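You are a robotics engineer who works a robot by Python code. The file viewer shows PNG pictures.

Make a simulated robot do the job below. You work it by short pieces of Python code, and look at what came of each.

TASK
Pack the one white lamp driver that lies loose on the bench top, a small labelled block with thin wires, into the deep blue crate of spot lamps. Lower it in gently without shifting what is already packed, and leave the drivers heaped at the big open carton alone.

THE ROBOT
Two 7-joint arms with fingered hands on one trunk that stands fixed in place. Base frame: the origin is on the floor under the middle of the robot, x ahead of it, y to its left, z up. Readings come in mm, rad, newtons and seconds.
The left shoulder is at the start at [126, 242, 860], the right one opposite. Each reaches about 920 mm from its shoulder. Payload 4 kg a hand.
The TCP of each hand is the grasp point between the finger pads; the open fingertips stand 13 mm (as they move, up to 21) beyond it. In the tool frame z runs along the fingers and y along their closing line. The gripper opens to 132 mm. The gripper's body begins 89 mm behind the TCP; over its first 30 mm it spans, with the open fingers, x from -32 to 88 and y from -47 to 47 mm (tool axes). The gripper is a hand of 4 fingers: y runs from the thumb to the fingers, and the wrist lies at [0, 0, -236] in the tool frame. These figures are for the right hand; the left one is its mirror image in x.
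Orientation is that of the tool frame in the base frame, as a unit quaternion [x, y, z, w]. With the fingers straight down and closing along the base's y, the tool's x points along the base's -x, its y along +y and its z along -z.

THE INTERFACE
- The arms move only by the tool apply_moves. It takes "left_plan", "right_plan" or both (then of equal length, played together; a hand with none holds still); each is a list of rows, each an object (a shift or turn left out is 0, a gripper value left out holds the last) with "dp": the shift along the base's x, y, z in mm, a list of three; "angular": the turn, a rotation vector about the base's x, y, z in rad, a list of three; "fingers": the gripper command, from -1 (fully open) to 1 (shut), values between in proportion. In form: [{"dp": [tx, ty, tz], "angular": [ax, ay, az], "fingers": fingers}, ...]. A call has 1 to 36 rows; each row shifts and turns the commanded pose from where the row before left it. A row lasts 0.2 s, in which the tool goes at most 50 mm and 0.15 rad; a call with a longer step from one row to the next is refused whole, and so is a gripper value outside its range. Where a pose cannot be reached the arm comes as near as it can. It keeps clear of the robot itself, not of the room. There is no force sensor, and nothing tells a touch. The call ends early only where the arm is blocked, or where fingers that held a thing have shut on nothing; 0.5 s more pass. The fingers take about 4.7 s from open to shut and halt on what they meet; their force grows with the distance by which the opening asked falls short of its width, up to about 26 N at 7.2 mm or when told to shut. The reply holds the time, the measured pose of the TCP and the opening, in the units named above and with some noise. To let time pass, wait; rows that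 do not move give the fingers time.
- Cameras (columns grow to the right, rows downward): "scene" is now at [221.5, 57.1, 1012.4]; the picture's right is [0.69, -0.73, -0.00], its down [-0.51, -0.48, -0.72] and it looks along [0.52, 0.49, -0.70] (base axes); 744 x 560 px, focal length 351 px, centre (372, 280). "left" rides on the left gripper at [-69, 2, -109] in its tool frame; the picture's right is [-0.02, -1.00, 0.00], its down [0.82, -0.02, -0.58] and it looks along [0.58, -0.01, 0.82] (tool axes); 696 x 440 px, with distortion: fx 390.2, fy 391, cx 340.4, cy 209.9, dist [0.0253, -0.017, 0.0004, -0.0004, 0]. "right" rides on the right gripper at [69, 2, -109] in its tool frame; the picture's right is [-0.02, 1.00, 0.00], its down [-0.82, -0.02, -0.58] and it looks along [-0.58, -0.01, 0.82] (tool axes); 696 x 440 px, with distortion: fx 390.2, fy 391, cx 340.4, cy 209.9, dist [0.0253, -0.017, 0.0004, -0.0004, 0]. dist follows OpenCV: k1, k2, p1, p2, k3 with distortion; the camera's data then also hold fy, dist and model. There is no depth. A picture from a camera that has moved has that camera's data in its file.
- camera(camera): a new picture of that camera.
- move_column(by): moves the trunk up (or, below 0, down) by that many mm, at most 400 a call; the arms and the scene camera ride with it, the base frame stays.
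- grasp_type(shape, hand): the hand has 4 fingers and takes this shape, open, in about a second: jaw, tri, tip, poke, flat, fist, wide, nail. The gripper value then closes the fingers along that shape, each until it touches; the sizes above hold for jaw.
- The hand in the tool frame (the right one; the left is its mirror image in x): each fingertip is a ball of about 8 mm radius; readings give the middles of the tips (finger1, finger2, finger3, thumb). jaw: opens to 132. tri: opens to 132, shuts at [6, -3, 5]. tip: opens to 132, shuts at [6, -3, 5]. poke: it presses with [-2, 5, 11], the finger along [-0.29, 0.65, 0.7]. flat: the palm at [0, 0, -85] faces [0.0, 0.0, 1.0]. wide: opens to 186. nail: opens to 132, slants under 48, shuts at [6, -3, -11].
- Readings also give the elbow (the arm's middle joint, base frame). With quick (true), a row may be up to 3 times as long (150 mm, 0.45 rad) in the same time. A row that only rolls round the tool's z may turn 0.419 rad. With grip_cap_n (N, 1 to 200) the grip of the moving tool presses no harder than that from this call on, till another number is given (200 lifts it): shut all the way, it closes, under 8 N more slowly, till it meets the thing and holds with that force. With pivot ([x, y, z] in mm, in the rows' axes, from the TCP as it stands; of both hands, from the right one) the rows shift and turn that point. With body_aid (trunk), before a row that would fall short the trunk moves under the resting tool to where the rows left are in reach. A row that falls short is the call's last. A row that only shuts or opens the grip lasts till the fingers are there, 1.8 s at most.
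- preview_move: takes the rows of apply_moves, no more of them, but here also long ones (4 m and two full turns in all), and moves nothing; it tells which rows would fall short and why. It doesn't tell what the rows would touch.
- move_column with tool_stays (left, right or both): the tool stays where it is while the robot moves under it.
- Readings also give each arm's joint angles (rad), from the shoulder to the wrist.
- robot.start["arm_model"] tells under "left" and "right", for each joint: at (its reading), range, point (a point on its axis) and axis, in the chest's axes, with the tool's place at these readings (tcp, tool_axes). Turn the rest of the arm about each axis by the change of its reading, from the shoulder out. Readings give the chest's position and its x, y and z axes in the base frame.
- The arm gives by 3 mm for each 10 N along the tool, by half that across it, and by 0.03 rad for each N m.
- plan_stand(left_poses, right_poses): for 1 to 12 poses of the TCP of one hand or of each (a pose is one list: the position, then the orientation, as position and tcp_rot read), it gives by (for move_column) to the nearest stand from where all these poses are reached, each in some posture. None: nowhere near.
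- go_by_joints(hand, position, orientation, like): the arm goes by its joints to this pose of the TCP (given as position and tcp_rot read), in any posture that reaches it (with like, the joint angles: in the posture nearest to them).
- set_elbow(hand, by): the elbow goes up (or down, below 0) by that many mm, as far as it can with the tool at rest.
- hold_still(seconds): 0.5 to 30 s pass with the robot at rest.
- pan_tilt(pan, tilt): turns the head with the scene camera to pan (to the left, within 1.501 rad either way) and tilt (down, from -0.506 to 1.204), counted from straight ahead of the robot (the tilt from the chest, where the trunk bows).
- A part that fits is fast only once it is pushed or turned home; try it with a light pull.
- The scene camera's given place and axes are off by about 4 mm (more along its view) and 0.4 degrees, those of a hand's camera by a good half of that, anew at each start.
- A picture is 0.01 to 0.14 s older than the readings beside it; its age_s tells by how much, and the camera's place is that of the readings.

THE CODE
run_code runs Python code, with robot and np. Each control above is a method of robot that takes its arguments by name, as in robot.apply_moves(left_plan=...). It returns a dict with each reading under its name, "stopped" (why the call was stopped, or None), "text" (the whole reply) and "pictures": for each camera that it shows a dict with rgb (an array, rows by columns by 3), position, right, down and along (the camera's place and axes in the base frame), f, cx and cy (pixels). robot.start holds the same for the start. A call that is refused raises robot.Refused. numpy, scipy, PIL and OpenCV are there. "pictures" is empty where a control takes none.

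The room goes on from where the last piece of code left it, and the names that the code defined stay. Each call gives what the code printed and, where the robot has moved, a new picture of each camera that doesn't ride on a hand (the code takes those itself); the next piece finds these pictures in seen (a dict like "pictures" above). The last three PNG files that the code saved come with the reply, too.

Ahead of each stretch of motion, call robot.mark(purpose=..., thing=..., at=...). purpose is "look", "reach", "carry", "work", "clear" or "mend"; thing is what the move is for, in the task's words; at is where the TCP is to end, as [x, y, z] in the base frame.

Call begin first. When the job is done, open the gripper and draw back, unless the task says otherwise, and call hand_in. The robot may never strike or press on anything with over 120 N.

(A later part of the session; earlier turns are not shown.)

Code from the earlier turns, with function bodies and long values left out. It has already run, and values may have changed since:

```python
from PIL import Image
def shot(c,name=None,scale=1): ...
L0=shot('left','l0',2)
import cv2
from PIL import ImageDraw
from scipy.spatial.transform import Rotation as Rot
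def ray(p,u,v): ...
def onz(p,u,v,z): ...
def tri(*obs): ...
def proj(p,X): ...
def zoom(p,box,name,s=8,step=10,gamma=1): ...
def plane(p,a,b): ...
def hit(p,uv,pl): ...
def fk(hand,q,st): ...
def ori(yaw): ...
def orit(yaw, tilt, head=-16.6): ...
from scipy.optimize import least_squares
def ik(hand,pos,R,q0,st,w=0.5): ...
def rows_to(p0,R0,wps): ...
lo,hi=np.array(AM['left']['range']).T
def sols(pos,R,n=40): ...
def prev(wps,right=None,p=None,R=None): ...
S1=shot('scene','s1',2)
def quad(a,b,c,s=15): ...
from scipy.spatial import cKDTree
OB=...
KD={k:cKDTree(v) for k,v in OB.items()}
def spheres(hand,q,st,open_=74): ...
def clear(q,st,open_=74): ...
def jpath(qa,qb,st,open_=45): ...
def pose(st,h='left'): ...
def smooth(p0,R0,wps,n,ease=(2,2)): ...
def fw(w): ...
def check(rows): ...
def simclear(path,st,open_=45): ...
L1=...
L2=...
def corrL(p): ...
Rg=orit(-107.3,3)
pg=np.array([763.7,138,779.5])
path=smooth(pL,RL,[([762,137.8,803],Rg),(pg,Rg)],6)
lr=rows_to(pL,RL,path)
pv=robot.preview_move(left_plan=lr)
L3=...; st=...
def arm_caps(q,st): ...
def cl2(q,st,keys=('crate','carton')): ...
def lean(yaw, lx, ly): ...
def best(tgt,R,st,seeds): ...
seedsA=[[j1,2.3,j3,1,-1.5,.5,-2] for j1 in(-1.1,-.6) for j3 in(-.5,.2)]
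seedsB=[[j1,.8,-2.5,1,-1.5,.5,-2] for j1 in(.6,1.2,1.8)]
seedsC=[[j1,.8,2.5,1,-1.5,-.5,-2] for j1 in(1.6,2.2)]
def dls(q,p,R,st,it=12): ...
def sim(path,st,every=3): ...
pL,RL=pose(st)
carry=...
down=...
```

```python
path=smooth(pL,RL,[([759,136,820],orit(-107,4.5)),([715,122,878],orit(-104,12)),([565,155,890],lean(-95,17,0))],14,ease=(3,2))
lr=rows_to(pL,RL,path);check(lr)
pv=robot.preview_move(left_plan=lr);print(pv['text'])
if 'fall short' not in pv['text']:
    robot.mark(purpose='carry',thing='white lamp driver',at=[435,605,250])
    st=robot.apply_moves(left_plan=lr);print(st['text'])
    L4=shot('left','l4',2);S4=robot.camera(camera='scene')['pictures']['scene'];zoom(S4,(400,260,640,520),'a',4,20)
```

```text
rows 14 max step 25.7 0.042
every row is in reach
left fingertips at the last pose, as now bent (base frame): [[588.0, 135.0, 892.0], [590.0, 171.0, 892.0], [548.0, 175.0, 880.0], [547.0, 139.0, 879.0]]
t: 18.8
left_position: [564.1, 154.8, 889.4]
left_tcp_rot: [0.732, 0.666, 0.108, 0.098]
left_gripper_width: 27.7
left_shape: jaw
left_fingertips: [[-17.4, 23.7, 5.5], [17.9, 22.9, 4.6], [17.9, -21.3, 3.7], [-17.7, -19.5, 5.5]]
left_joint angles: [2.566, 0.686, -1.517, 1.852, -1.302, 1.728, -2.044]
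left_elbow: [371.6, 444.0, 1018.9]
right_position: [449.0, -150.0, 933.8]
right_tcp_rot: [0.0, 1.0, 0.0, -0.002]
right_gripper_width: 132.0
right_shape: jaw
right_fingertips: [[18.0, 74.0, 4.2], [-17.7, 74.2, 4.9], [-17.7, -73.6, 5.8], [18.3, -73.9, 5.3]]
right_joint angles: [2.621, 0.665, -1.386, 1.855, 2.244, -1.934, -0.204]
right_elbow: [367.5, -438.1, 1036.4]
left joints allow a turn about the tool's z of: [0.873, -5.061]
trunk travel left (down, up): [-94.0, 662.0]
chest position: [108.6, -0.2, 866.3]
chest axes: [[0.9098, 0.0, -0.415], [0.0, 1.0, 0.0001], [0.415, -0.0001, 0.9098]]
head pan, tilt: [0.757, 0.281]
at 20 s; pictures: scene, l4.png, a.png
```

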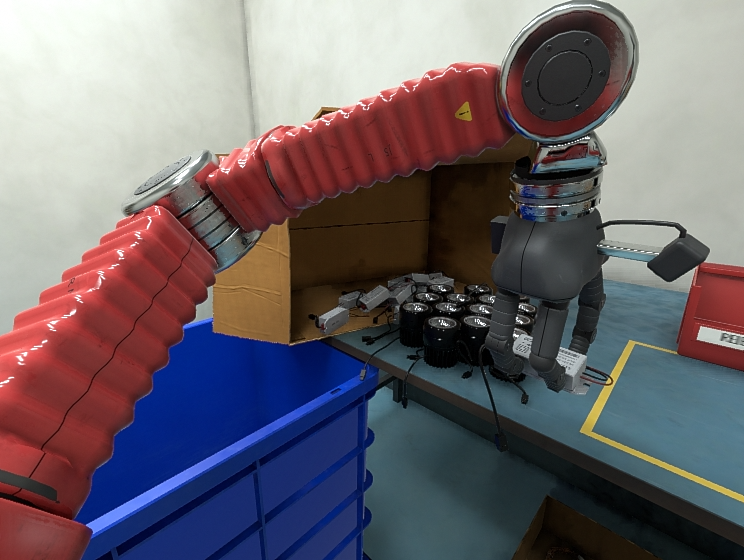

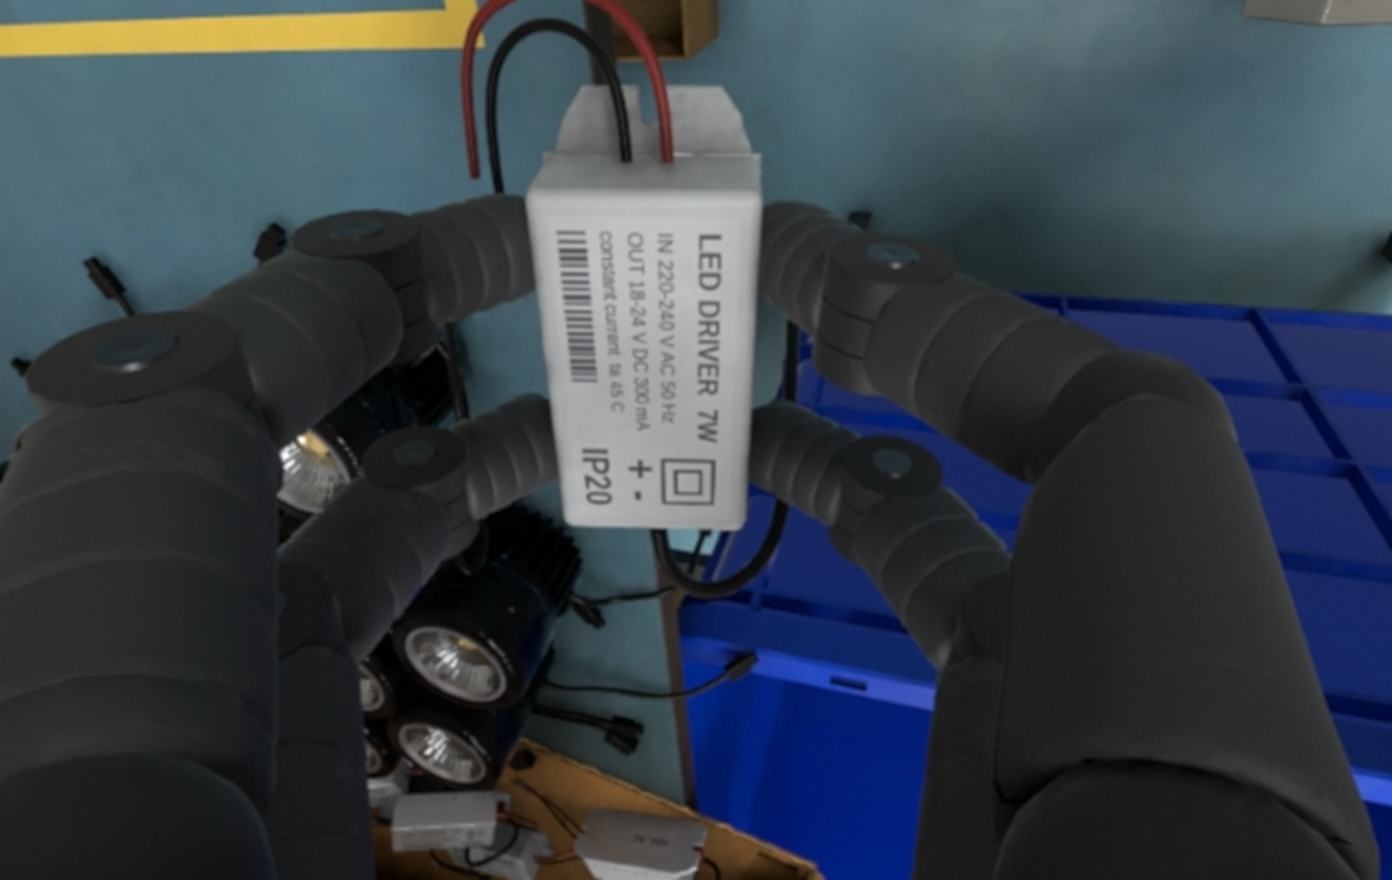

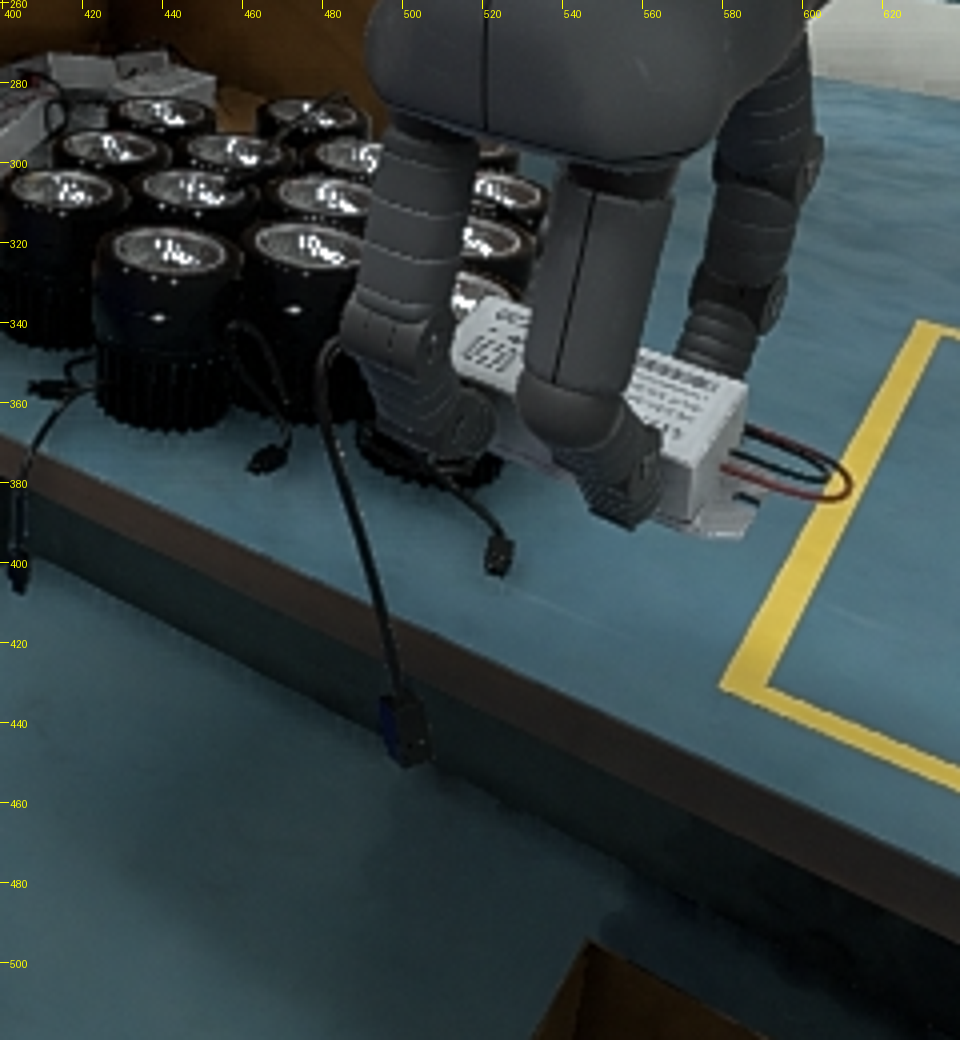

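```python
pL,RL=pose(st)
X=tri((S4,503,450),(L4,430,106));print(X,RL.inv().apply(X[0]-pL))
carry=[([465,300,875],lean(-88,20,2)),([432,515,850],lean(-78,22,0))]
down=[([428,560,780],lean(-65,12,0)),([420,565,640],lean(-55,0,0)),([420,575,480],lean(-45,0,0)),([438,606,245],lean(-40,0,0))]
sim(smooth(pL,RL,carry+down,48),st);print(prev(carry+down)[0])
lr=rows_to(pL,RL,smooth(pL,RL,carry,14,ease=(3,3)));check(lr)
pv=robot.preview_move(left_plan=lr);print(pv['text'])
if 'fall short' not in pv['text'] and 'fall short' not in prev(carry+down)[0]:
    robot.mark(purpose='carry',thing='white lamp driver',at=[435,605,250])
    st=robot.apply_moves(left_plan=lr);print(st['text'])
    L5=shot('left','l5',2)
```

```text
(array([546.6, 171.1, 780.8]), [4.1, 4.1]) [ 11.657 -49.402  98.942]
[528. 194. 886.] [ 2.59  0.83 -1.5   2.01 -1.28  1.75 -1.99] 0 elb [ 342.  481. 1008.] wr [ 456.  191. 1111.] [144.0, 76.0, 110.0]
[488. 247. 880.] [ 2.63  1.01 -1.48  2.16 -1.25  1.78 -1.97] 0 elb [296. 526. 988.] wr [ 412.  242. 1104.] [129.0, 98.0, 129.0]
[464. 304. 875.] [ 2.65  1.2  -1.47  2.24 -1.26  1.83 -2.03] 0 elb [248. 561. 957.] wr [ 383.  296. 1096.] [112.0, 88.0, 133.0]
[450. 371. 869.] [ 2.66  1.4  -1.46  2.23 -1.29  1.88 -2.18] 0 elb [195. 585. 918.] wr [ 367.  366. 1091.] [91.0, 76.0, 124.0]
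[440. 442. 863.] [ 2.66  1.57 -1.46  2.16 -1.35  1.91 -2.37] 0 elb [149. 596. 882.] wr [ 355.  439. 1084.] [72.0, 102.0, 123.0]
[433. 502. 854.] [ 2.65  1.68 -1.46  2.07 -1.41  1.92 -2.53] 0 elb [118. 597. 858.] wr [ 345.  501. 1073.] [58.0, 89.0, 143.0]
[430. 547. 816.] [ 2.6   1.73 -1.52  1.97 -1.47  1.92 -2.54] 0 elb [105. 596. 847.] wr [ 363.  546. 1043.] [53.0, 73.0, 167.0]
[426. 562. 752.] [ 2.51  1.76 -1.63  1.96 -1.52  1.86 -2.46] 0 elb [ 95. 595. 840.] wr [387. 561. 985.] [52.0, 66.0, 150.0]
[421. 564. 686.] [ 2.42  1.77 -1.74  1.96 -1.57  1.76 -2.39] 0 elb [ 90. 595. 838.] wr [406. 563. 922.] [54.0, 64.0, 141.0]
[420. 566. 620.] [ 2.34  1.76 -1.87  1.93 -1.62  1.63 -2.33] 0 elb [ 94. 595. 839.] wr [420. 566. 856.] [36.0, 57.0, 141.0]
[420. 570. 554.] [ 2.27  1.75 -2.    1.9  -1.67  1.43 -2.26] 0 elb [ 97. 595. 838.] wr [420. 570. 790.] [42.0, 53.0, 171.0]
[420. 574. 489.] [ 2.2   1.69 -2.14  1.83 -1.69  1.22 -2.19] 0 elb [114. 596. 840.] wr [420. 574. 725.] [49.0, 62.0, 180.0]
[421. 580. 424.] [ 2.11  1.58 -2.27  1.72 -1.67  0.99 -2.17] 0 elb [149. 596. 842.] wr [421. 580. 660.] [56.0, 99.0, 206.0]
[426. 588. 359.] [ 1.97  1.41 -2.37  1.55 -1.56  0.74 -2.17] 0 elb [203. 588. 836.] wr [426. 588. 595.] [64.0, 146.0, 243.0]
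[432. 598. 294.] [ 1.76  1.23 -2.38  1.33 -1.33  0.55 -2.28] 0 elb [255. 568. 805.] wr [432. 598. 531.] [54.0, 155.0, 279.0]
[438. 606. 245.] [ 1.54  1.1  -2.28  1.11 -1.1   0.49 -2.46] 0 elb [279. 547. 762.] wr [438. 606. 481.] [24.0, 165.0, 270.0]
every row is in reach
rows 14 max step 35.0 0.029
every row is in reach
left fingertips at the last pose, as now bent (base frame): [[460.0, 503.0, 856.0], [452.0, 538.0, 853.0], [412.0, 529.0, 838.0], [421.0, 494.0, 840.0]]
t: 22.9
left_position: [434.1, 516.4, 851.8]
left_tcp_rot: [0.617, 0.763, 0.119, 0.15]
left_gripper_width: 27.7
left_shape: jaw
left_fingertips: [[-17.4, 23.7, 5.5], [17.9, 22.9, 4.6], [17.9, -21.3, 3.7], [-17.7, -19.5, 5.5]]
left_joint angles: [2.524, 1.702, -1.347, 2.042, -1.417, 1.897, -2.567]
left_elbow: [107.7, 596.5, 860.6]
right_position: [448.9, -149.9, 933.9]
right_tcp_rot: [0.0, 1.0, 0.0, -0.001]
right_gripper_width: 132.0
right_shape: jaw
right_fingertips: [[18.0, 74.0, 4.2], [-17.7, 74.2, 4.9], [-17.7, -73.6, 5.8], [18.3, -73.9, 5.3]]
right_joint angles: [2.621, 0.665, -1.386, 1.855, 2.244, -1.934, -0.204]
right_elbow: [367.5, -438.1, 1036.4]
left joints allow a turn about the tool's z of: [0.349, -5.585]
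trunk travel left (down, up): [-94.0, 662.0]
chest position: [108.4, -0.2, 866.1]
chest axes: [[0.9098, 0.0, -0.4151], [0.0, 1.0, 0.0], [0.4151, 0.0, 0.9098]]
head pan, tilt: [0.757, 0.281]
at 23 s; pictures: scene, l5.png
```

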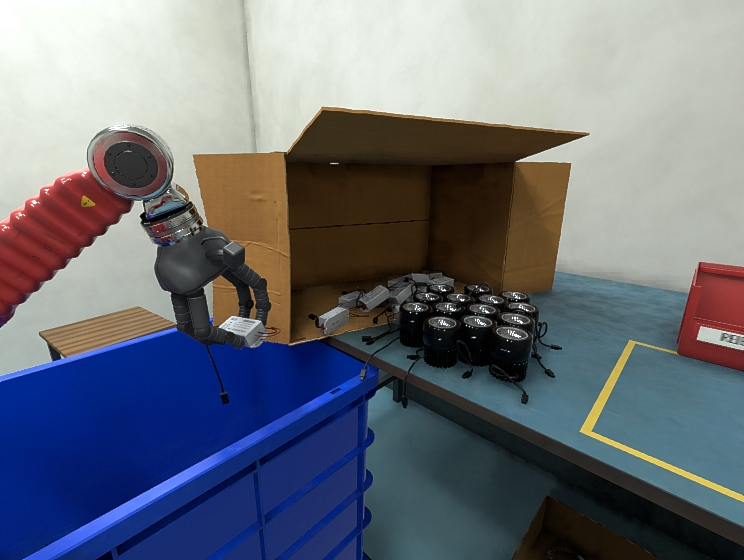

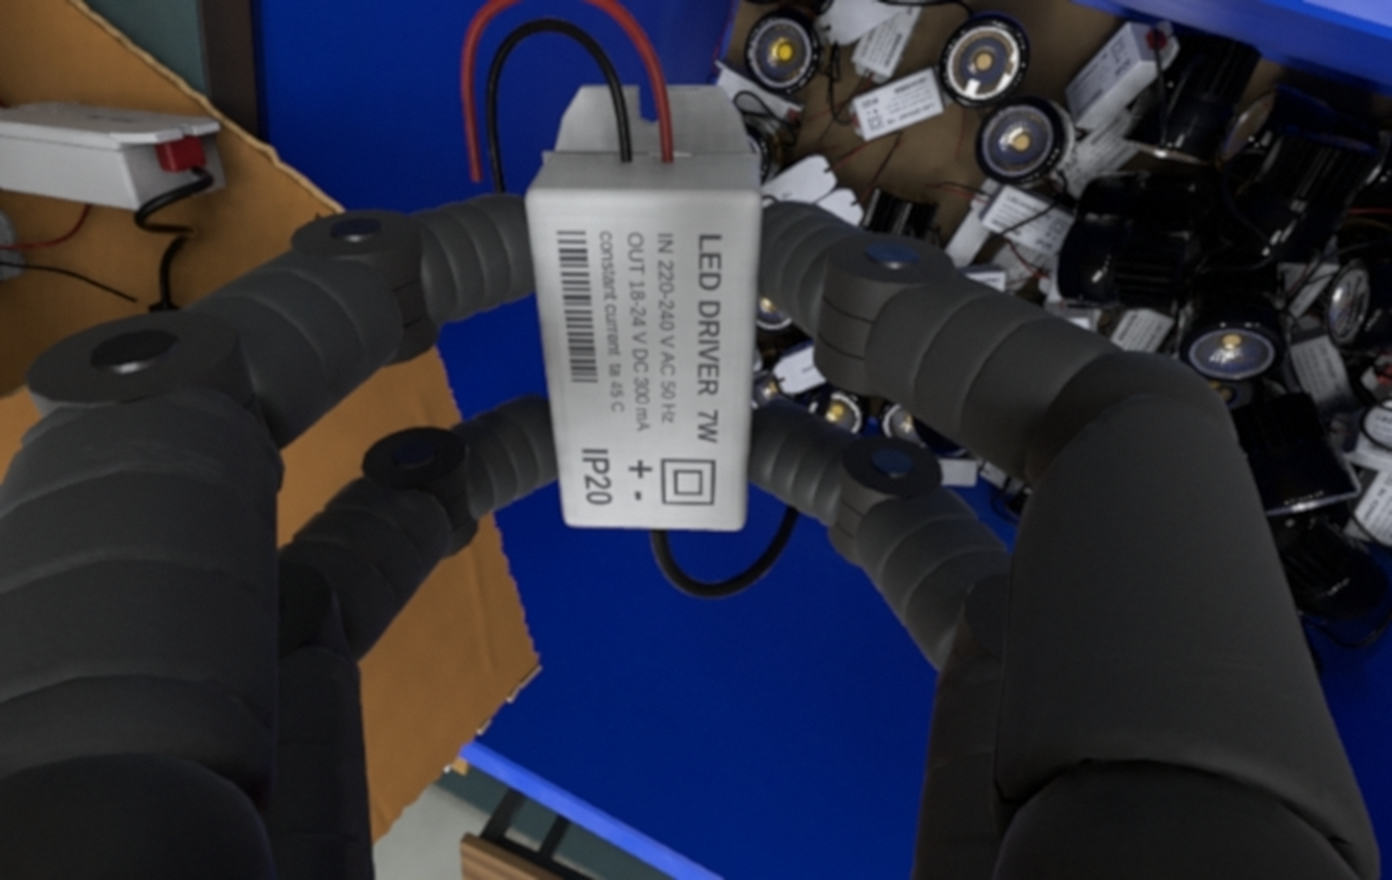

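```python
L5c=corrL(L5);L1c=corrL(L1);L0c=corrL(L0)
zoom(L5,(350,0,640,180),'a',5,20,.6)
print('flap corner',tri((S1,213.5,332),(L5c,270,333)))
plc=plane(L5c,(40,0),(165,105));print('corner',hit(S1,(290,344.5),plc))
plc=plane(L5c,(218,175),(270,333));print('corner',hit(S1,(290,344.5),plc))
def ortho(p,z,box,s=3,gamma=.6,grid=50):
    # picture: right = +x, up = +y
    xs=np.arange(box[0],box[1],1/s);ys=np.arange(box[3],box[2],-1/s)
    X,Y=np.meshgrid(xs,ys);D=np.stack([X,Y,np.full_like(X,z)],-1)-p['position']
    x=(D@p['right'])/(D@p['along']);y=(D@p['down'])/(D@p['along']);r2=x*x+y*y;k=1+p['dist'][0]*r2+p['dist'][1]*r2*r2
    a=cv2.remap(p['rgb'],(p['cx']+p['f']*x*k).astype('f4'),(p['cy']+p['fy']*y*k).astype('f4'),cv2.INTER_CUBIC)
    im=Image.fromarray((255*(a/255.)**gamma).astype(np.uint8));d=ImageDraw.Draw(im)
    for gx in range(-(-box[0]//grid)*grid,box[1],grid):
        for gy in range(-(-box[2]//grid)*grid,box[3],grid):
            u,v=(gx-box[0])*s,(box[3]-gy)*s;d.ellipse([u-2,v-2,u+2,v+2],fill='lime');d.text((u+3,v),f'{gx},{gy}',fill='lime')
    return im
ortho(L5c,230,(150,620,430,780)).save('b.png')
print(tri((L1c,292,24),(L5c,509,69)),tri((L1c,215,29.5),(L5c,424,102)),tri((L1c,254.5,69),(L5c,472,123)))
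```

```text
flap corner (array([474. , 721.9, 769.7]), [0.2, 0.2])
corner [550.21  575.039 765.65 ]
corner [546.171 568.605 769.322]
(array([371.6, 542. , 368.8]), [0.4, 0.4]) (array([472.8, 651.8, 261.9]), [0.3, 0.3]) (array([386., 604., 446.]), [2.2, 2.2])
at 23 s; pictures: a.png, b.png
```

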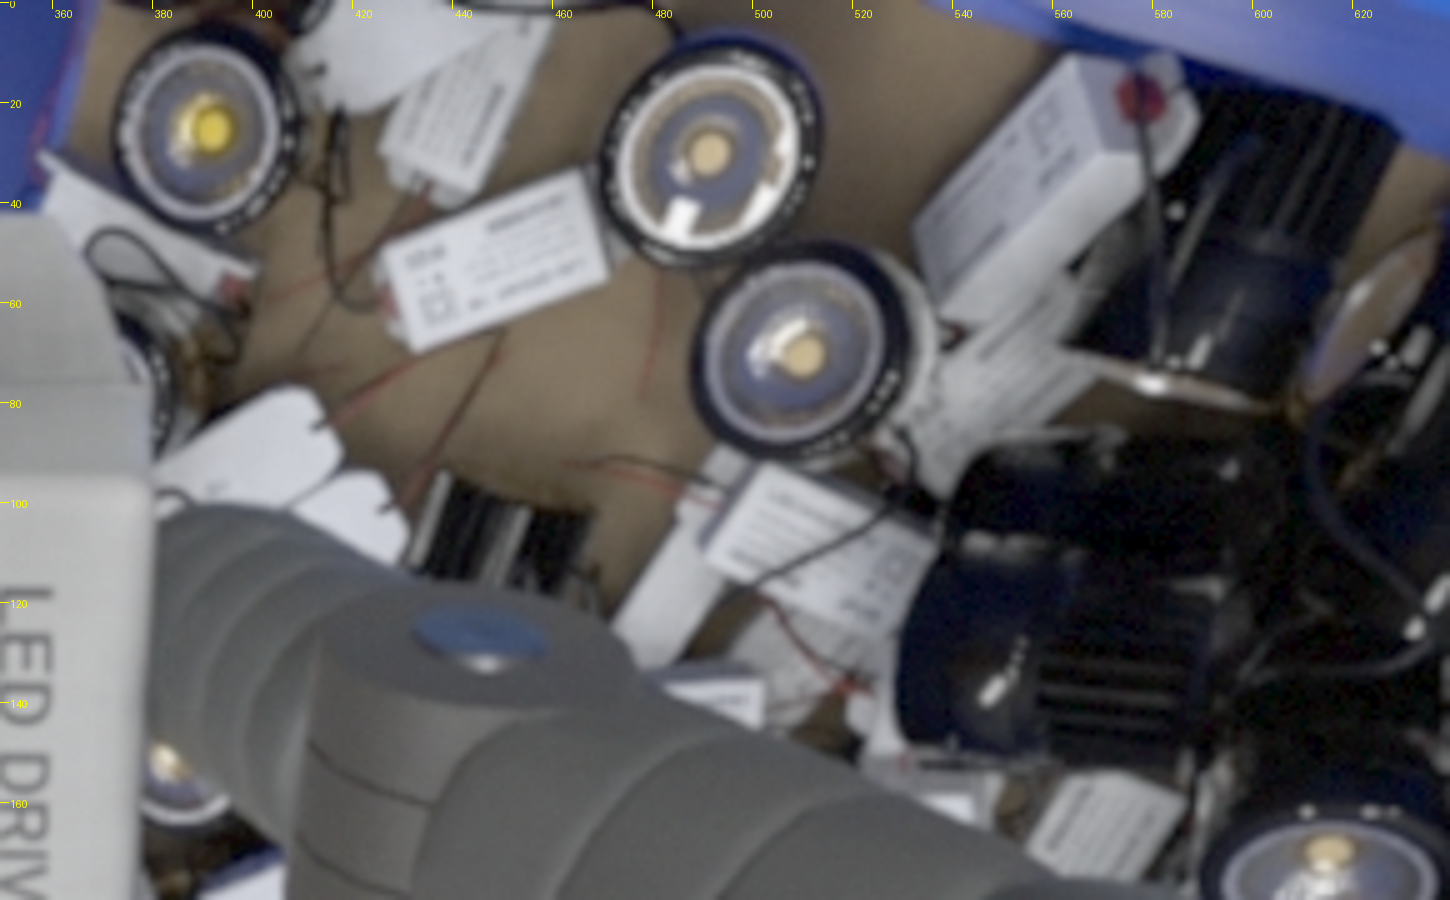

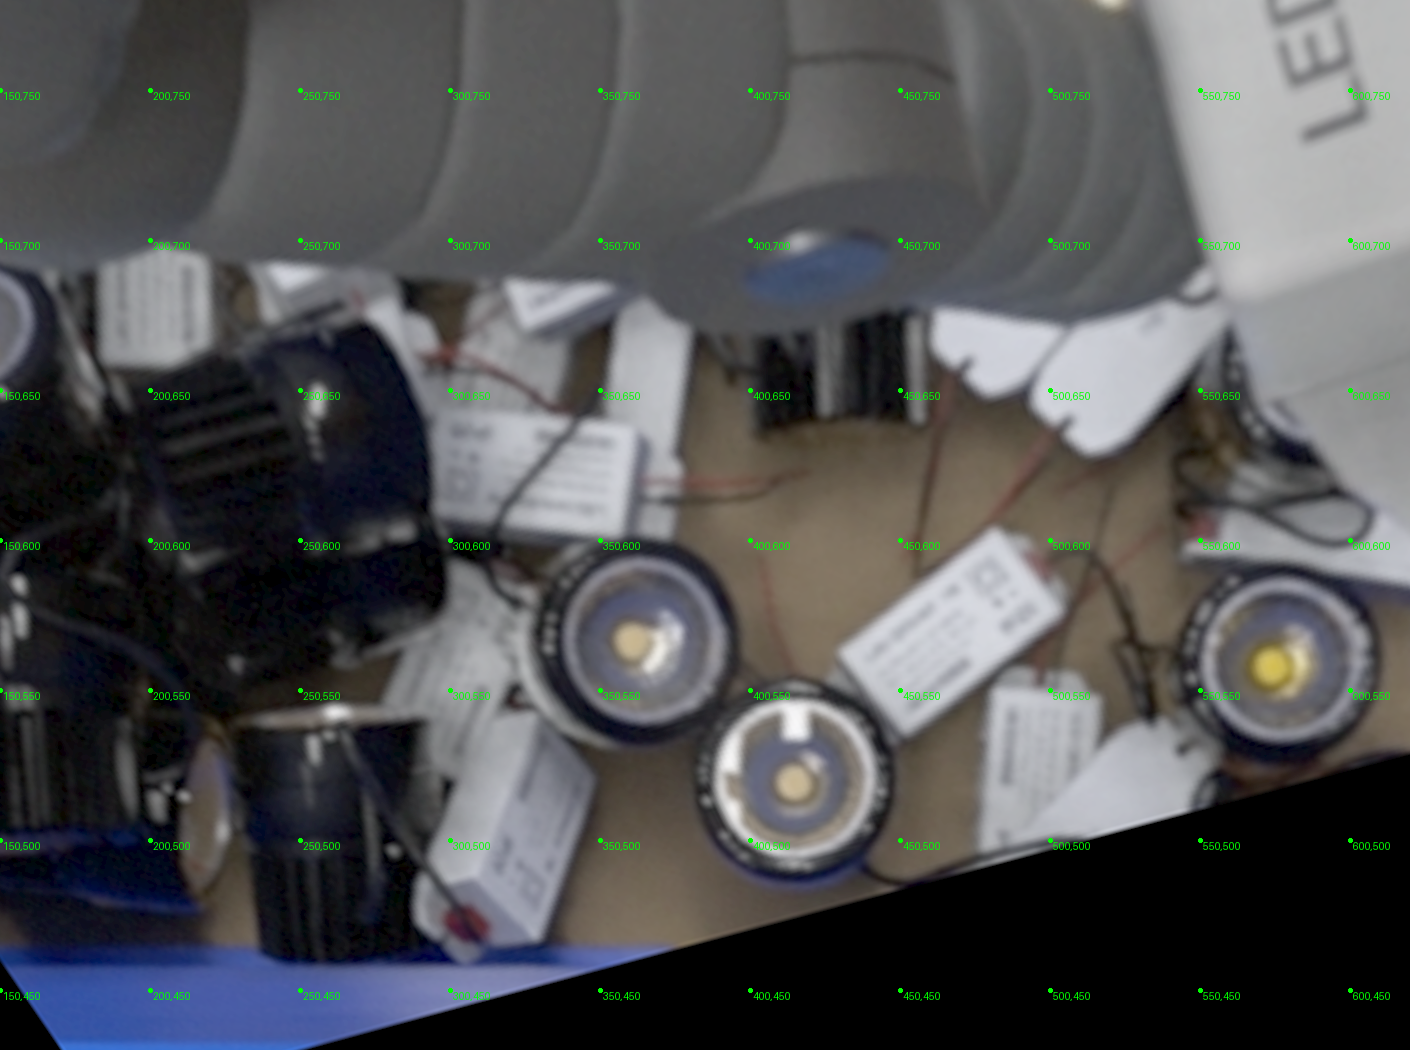

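```python
pL,RL=pose(st)
d1=[([432,572,780],lean(-68,14,0)),([432,582,645],lean(-45,6,0)),([455,582,520],lean(-8,9,0))]
d2=[([495,590,400],lean(37,3,0)),([470,569,281],lean(37,0,0))]
sim(smooth(pL,RL,d1+d2,36),st,2);print(prev(d1+d2)[0])
def campose(p,R):
    p0,R0=pose(st);D=R*R0.inv();c=dict(L5c);c['position']=p+D.apply(L5c['position']-p0)
    for k in('right','down','along'):c[k]=D.apply(L5c[k])
    return c
cp=campose(np.array(d1[-1][0]),d1[-1][1])
for X in([430,560,260],[450,533,260],[482,597,260],[502,572,260],[420,605,240],[520,580,240]):print(X,proj(cp,X).round())
```

```text
[433. 538. 832.] [ 2.49  1.72 -1.38  1.99 -1.45  1.89 -2.59] 0 elb [102. 596. 853.] wr [ 353.  538. 1055.] [56.0, 74.0, 161.0]
[432. 565. 800.] [ 2.45  1.75 -1.44  1.94 -1.49  1.86 -2.6 ] 0 elb [ 93. 595. 848.] wr [ 367.  564. 1027.] [55.0, 63.0, 174.0]
[432. 574. 764.] [ 2.4   1.77 -1.5   1.93 -1.52  1.81 -2.54] 0 elb [ 87. 595. 846.] wr [379. 574. 994.] [55.0, 58.0, 159.0]
[432. 579. 722.] [ 2.35  1.79 -1.58  1.94 -1.55  1.73 -2.44] 0 elb [ 81. 594. 843.] wr [389. 577. 954.] [53.0, 55.0, 151.0]
[432. 581. 679.] [ 2.3   1.8  -1.66  1.93 -1.59  1.65 -2.33] 0 elb [ 79. 594. 842.] wr [399. 580. 913.] [50.0, 54.0, 145.0]
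[432. 582. 640.] [ 2.26  1.79 -1.73  1.92 -1.61  1.57 -2.2 ] 0 elb [ 81. 594. 842.] wr [407. 582. 875.] [50.0, 54.0, 142.0]
[435. 582. 606.] [ 2.22  1.79 -1.81  1.92 -1.63  1.45 -2.04] 0 elb [ 79. 594. 841.] wr [407. 583. 840.] [47.0, 57.0, 149.0]
[441. 582. 574.] [ 2.19  1.78 -1.88  1.9  -1.66  1.34 -1.88] 0 elb [ 84. 594. 842.] wr [410. 583. 808.] [49.0, 59.0, 161.0]
[449. 582. 543.] [ 2.16  1.75 -1.95  1.87 -1.68  1.23 -1.7 ] 0 elb [ 93. 595. 843.] wr [414. 583. 777.] [54.0, 53.0, 178.0]
[456. 582. 515.] [ 2.14  1.71 -2.01  1.83 -1.7   1.13 -1.53] 0 elb [107. 596. 844.] wr [420. 582. 748.] [63.0, 51.0, 180.0]
[466. 583. 490.] [ 2.11  1.64 -2.06  1.77 -1.69  1.07 -1.35] 0 elb [130. 597. 845.] wr [435. 581. 724.] [63.0, 48.0, 174.0]
[477. 585. 467.] [ 2.08  1.56 -2.1   1.7  -1.66  1.01 -1.19] 0 elb [157. 596. 846.] wr [451. 583. 702.] [50.0, 49.0, 170.0]
[487. 588. 444.] [ 2.03  1.48 -2.14  1.61 -1.62  0.96 -1.05] 0 elb [183. 592. 845.] wr [466. 586. 680.] [40.0, 58.0, 170.0]
[494. 590. 419.] [ 1.98  1.41 -2.17  1.52 -1.56  0.9  -0.91] 0 elb [208. 587. 841.] wr [478. 589. 655.] [36.0, 76.0, 177.0]
[495. 590. 388.] [ 1.91  1.34 -2.19  1.44 -1.49  0.83 -0.84] 0 elb [230. 580. 833.] wr [484. 590. 625.] [37.0, 96.0, 193.0]
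[489. 584. 352.] [ 1.83  1.27 -2.21  1.38 -1.45  0.74 -0.84] 0 elb [250. 572. 819.] wr [482. 585. 588.] [39.0, 115.0, 216.0]
[479. 576. 310.] [ 1.72  1.19 -2.23  1.31 -1.41  0.66 -0.85] 0 elb [269. 562. 800.] wr [476. 576. 546.] [48.0, 135.0, 243.0]
[470. 569. 281.] [ 1.65  1.14 -2.23  1.27 -1.37  0.6  -0.85] 0 elb [279. 553. 784.] wr [470. 569. 517.] [38.0, 147.0, 252.0]
every row is in reach
[430, 560, 260] [368. 100.]
[450, 533, 260] [396.  74.]
[482, 597, 260] [322.  45.]
[502, 572, 260] [348.  17.]
[420, 605, 240] [324. 111.]
[520, 580, 240] [337.  -5.]
at 23 s; pictures: scene
```

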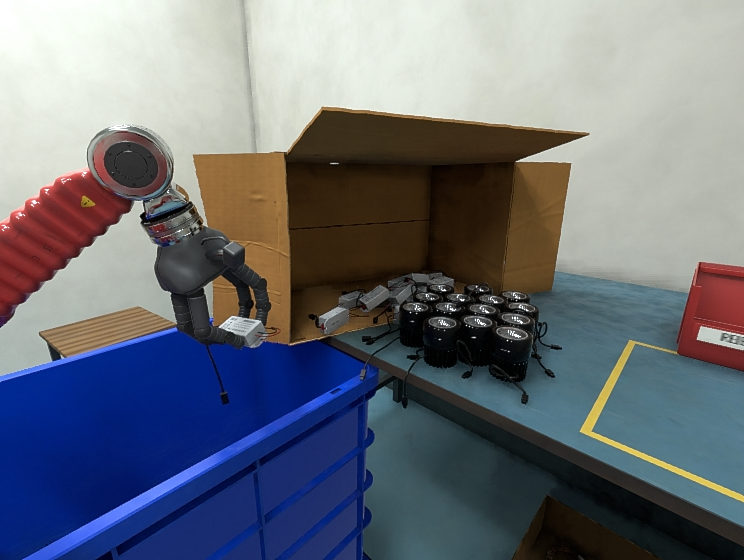

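```python
d1=[([430,572,780],lean(-68,14,0)),([428,595,645],lean(-45,6,3)),([450,620,515],lean(-8,8,9))]
cp=campose(np.array(d1[-1][0]),d1[-1][1])
for X in([430,560,260],[450,533,260],[482,597,260],[502,572,260],[420,605,240],[520,580,240]):print(X,proj(cp,X).round())
path=smooth(pL,RL,d1,17,ease=(3,3));sim(path,st,2);t=prev(d1+d2)[0];print(t)
lr=rows_to(pL,RL,path);check(lr)
pv=robot.preview_move(left_plan=lr);print(pv['text'])
if 'fall short' not in pv['text']+t:
    robot.mark(purpose='carry',thing='white lamp driver',at=[466,570,280])
    st=robot.apply_moves(left_plan=lr);print(st['text'])
    L6=shot('left','l6',2);L6c=corrL(L6);ortho(L6c,250,(300,620,440,780),4).save('b.png')
```

```text
[430, 560, 260] [455.  84.]
[450, 533, 260] [489.  57.]
[482, 597, 260] [411.  24.]
[502, 572, 260] [442.  -7.]
[420, 605, 240] [404.  94.]
[520, 580, 240] [432. -31.]
[433. 534. 835.] [ 2.5   1.72 -1.38  2.   -1.44  1.89 -2.59] 0 elb [102. 596. 853.] wr [ 352.  534. 1057.] [56.0, 76.0, 159.0]
[430. 566. 794.] [ 2.44  1.76 -1.45  1.94 -1.49  1.86 -2.6 ] 0 elb [ 91. 595. 847.] wr [ 368.  566. 1022.] [54.0, 64.0, 172.0]
[429. 580. 745.] [ 2.38  1.79 -1.53  1.94 -1.55  1.78 -2.5 ] 0 elb [ 81. 594. 843.] wr [380. 576. 976.] [53.0, 57.0, 158.0]
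[428. 589. 690.] [ 2.31  1.81 -1.63  1.95 -1.61  1.68 -2.36] 0 elb [ 75. 593. 841.] wr [392. 579. 923.] [47.0, 58.0, 151.0]
[428. 596. 638.] [ 2.25  1.8  -1.73  1.93 -1.67  1.57 -2.2 ] 0 elb [ 76. 593. 841.] wr [403. 583. 873.] [46.0, 55.0, 150.0]
[432. 605. 593.] [ 2.21  1.81 -1.83  1.92 -1.74  1.42 -1.98] 0 elb [ 75. 593. 840.] wr [402. 584. 826.] [43.0, 65.0, 166.0]
[440. 613. 550.] [ 2.17  1.77 -1.93  1.89 -1.81  1.28 -1.74] 0 elb [ 86. 594. 842.] wr [408. 584. 783.] [49.0, 59.0, 189.0]
[448. 619. 520.] [ 2.14  1.72 -2.    1.84 -1.86  1.18 -1.54] 0 elb [101. 596. 843.] wr [416. 583. 751.] [59.0, 53.0, 185.0]
[450. 620. 515.] [ 2.13  1.72 -2.02  1.84 -1.86  1.17 -1.51] 0 elb [104. 596. 843.] wr [417. 583. 746.] [61.0, 53.0, 185.0]
every row is in reach
rows 17 max step 27.9 0.107
every row is in reach
left fingertips at the last pose, as now bent (base frame): [[470.0, 641.0, 515.0], [435.0, 645.0, 511.0], [429.0, 602.0, 504.0], [465.0, 599.0, 507.0]]
t: 27.0
left_position: [449.5, 621.5, 511.5]
left_tcp_rot: [0.069, 0.992, 0.087, 0.059]
left_gripper_width: 27.7
left_shape: jaw
left_fingertips: [[-17.4, 23.7, 5.5], [17.9, 22.9, 4.6], [17.9, -21.3, 3.7], [-17.7, -19.5, 5.5]]
left_joint angles: [2.117, 1.712, -2.005, 1.838, -1.873, 1.171, -1.496]
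left_elbow: [105.8, 594.7, 845.9]
right_position: [448.9, -149.8, 933.8]
right_tcp_rot: [0.0, 1.0, 0.0, -0.001]
right_gripper_width: 132.0
right_shape: jaw
right_fingertips: [[18.0, 74.0, 4.2], [-17.7, 74.2, 4.9], [-17.7, -73.6, 5.8], [18.3, -73.9, 5.3]]
right_joint angles: [2.621, 0.665, -1.386, 1.855, 2.244, -1.934, -0.204]
right_elbow: [367.5, -438.1, 1036.4]
left joints allow a turn about the tool's z of: [1.396, -4.538]
trunk travel left (down, up): [-94.0, 662.0]
chest position: [108.4, -0.1, 866.1]
chest axes: [[0.9098, -0.0001, -0.4151], [0.0, 1.0, -0.0001], [0.4151, 0.0001, 0.9098]]
head pan, tilt: [0.757, 0.281]
at 27 s; pictures: scene, l6.png, b.png
```

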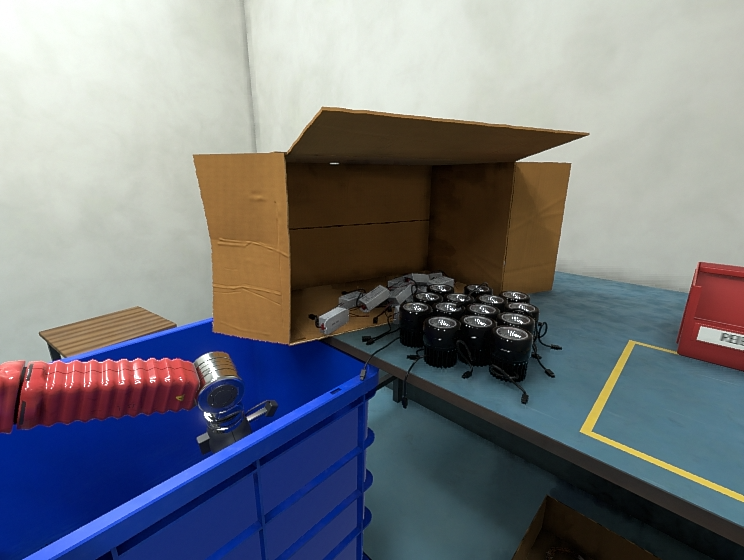

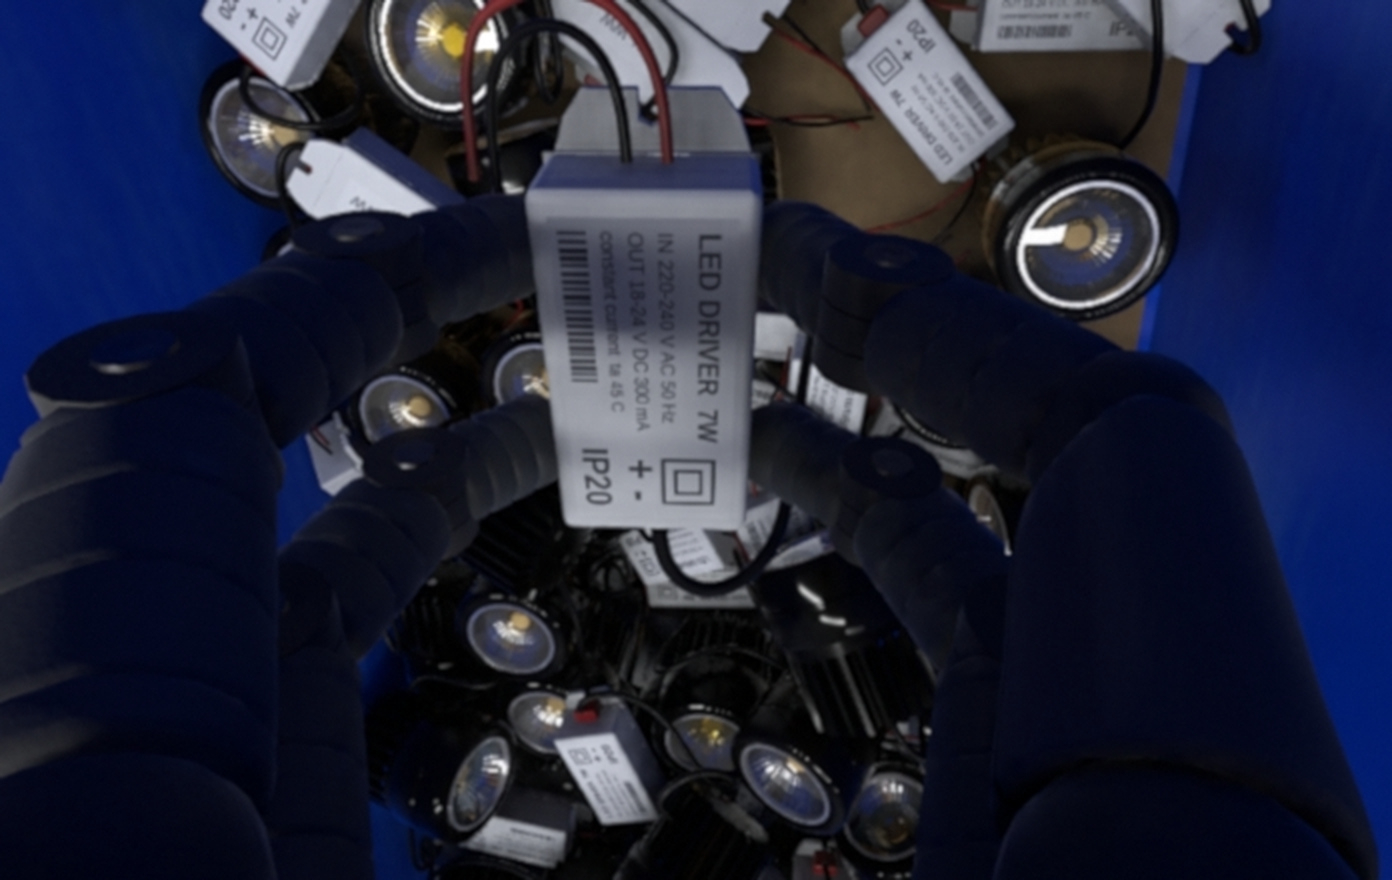

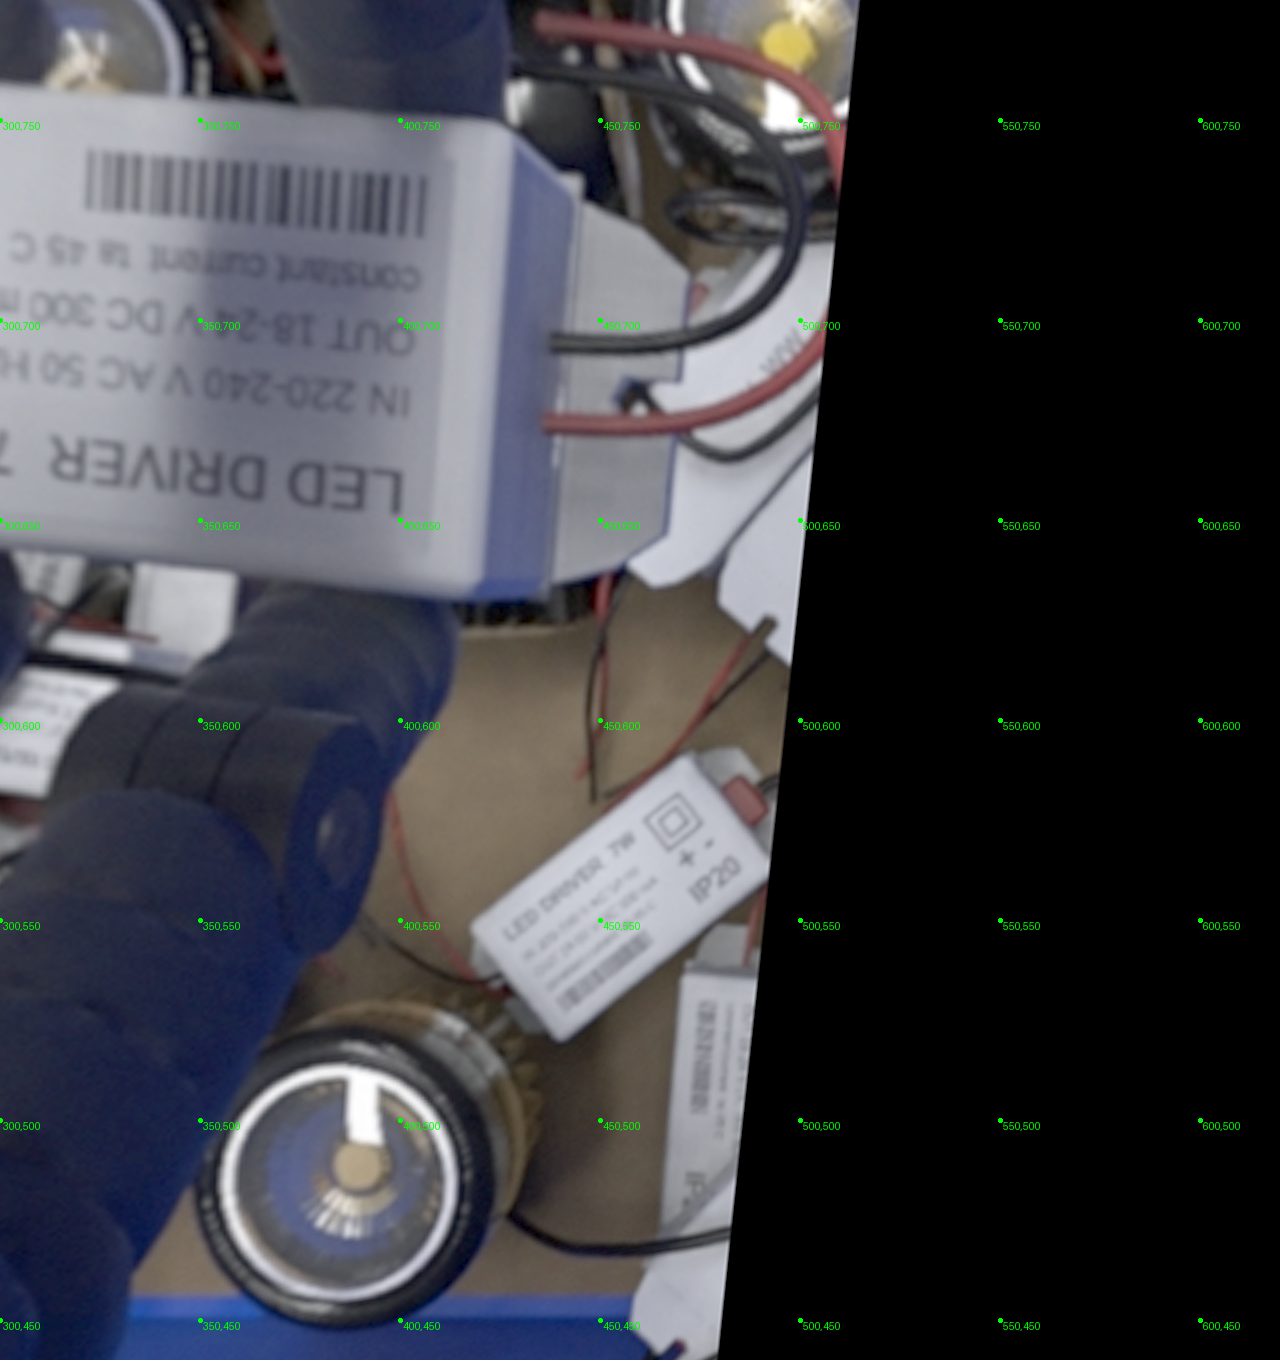

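```python
views={'L0':L0,'L1':L1,'L5':L5,'L6':L6,'L2':L2,'L3':L3,'L4':L4}
sift=cv2.SIFT_create(contrastThreshold=0.02)
def feats(p):
    g=cv2.cvtColor(p['rgb'],cv2.COLOR_RGB2GRAY);g=(255*(g/255.)**.7).astype(np.uint8);g=cv2.resize(g,None,fx=2,fy=2,interpolation=cv2.INTER_CUBIC)
    k,d=sift.detectAndCompute(g,None);return (np.array([x.pt for x in k])-.25+.5)/2-.5,d
F={k:feats(v) for k,v in views.items()}
def match(a,b,zr,tol=5):
    m=cv2.BFMatcher().knnMatch(F[a][1],F[b][1],k=2);out=[];seen_=set()
    for x,y in m:
        if x.distance<.8*y.distance:
            ua,ub=F[a][0][x.queryIdx],F[b][0][x.trainIdx]
            if np.linalg.norm(ua-ub)<3 or tuple(ua.round()) in seen_: continue
            X,e=tri((corrL(views[a]),*ua),(corrL(views[b]),*ub))
            if e[0]<tol and zr[0]<X[2]<zr[1]: out.append((a,ua,b,ub));seen_.add(tuple(ua.round()))
    return out
M=[]
for a,b in[('L0','L1'),('L0','L5'),('L0','L6'),('L1','L5'),('L1','L6'),('L5','L6')]:
    m=match(a,b,(200,460));print(a,b,len(m));M+=m
def mount(p,x):
    B=np.array([p['right'],p['down'],p['along']]).T;B2=B@Rot.from_rotvec(np.radians(x[3:6])).as_matrix()
    c=dict(p);c['position']=p['position']+B@x[:3];c['right'],c['down'],c['along']=B2.T;return c
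tipsX=np.array([[780.823,108.651,823.771],[789.819,143.42,823.027],[723.223,163.691,819.324],[712.507,128.896,817.656]])
tipsU=np.mean([proj(L2,X) for X in tipsX],0)+[-6,-9.3]
def res(x):
    V={k:mount(v,x) for k,v in views.items()};r=[]
    for a,ua,b,ub in M:
        o1,d1=ray(V[a],*ua);o2,d2=ray(V[b],*ub);n=np.cross(d1,d2);r.append((o2-o1)@n/np.linalg.norm(n)/1.5)
    return np.r_[r,(np.mean([proj(V['L2'],X) for X in tipsX],0)-tipsU)/1.5,x[:3]/2.5,x[3:]/.3]
s=least_squares(res,np.array([2,2.9,0,0,0,0.]),loss='soft_l1',diff_step=None,x_scale=[1,1,1,.1,.1,.1]);xm=s.x;print(xm,np.median(abs(s.fun[:len(M)]))*1.5,np.median(abs(res(np.array([2,2.9,0,0,0,0.]))[:len(M)]))*1.5)
print(np.sqrt(np.diag(np.linalg.inv(s.jac.T@s.jac))))
zoom(L6,(360,0,610,170),'a',6,10,.7);zoom(L5,(400,10,520,110),'b',10,10,.8)
```

```text
L0 L1 130
L0 L5 51
L0 L6 5
L1 L5 84
L1 L6 9
L5 L6 11
[ 0.986  3.25   3.722  0.075  0.52  -0.168] 0.5990891281228151 1.8806218032566262
[0.605 0.647 0.675 0.053 0.065 0.044]
at 27 s; pictures: a.png, b.png
```

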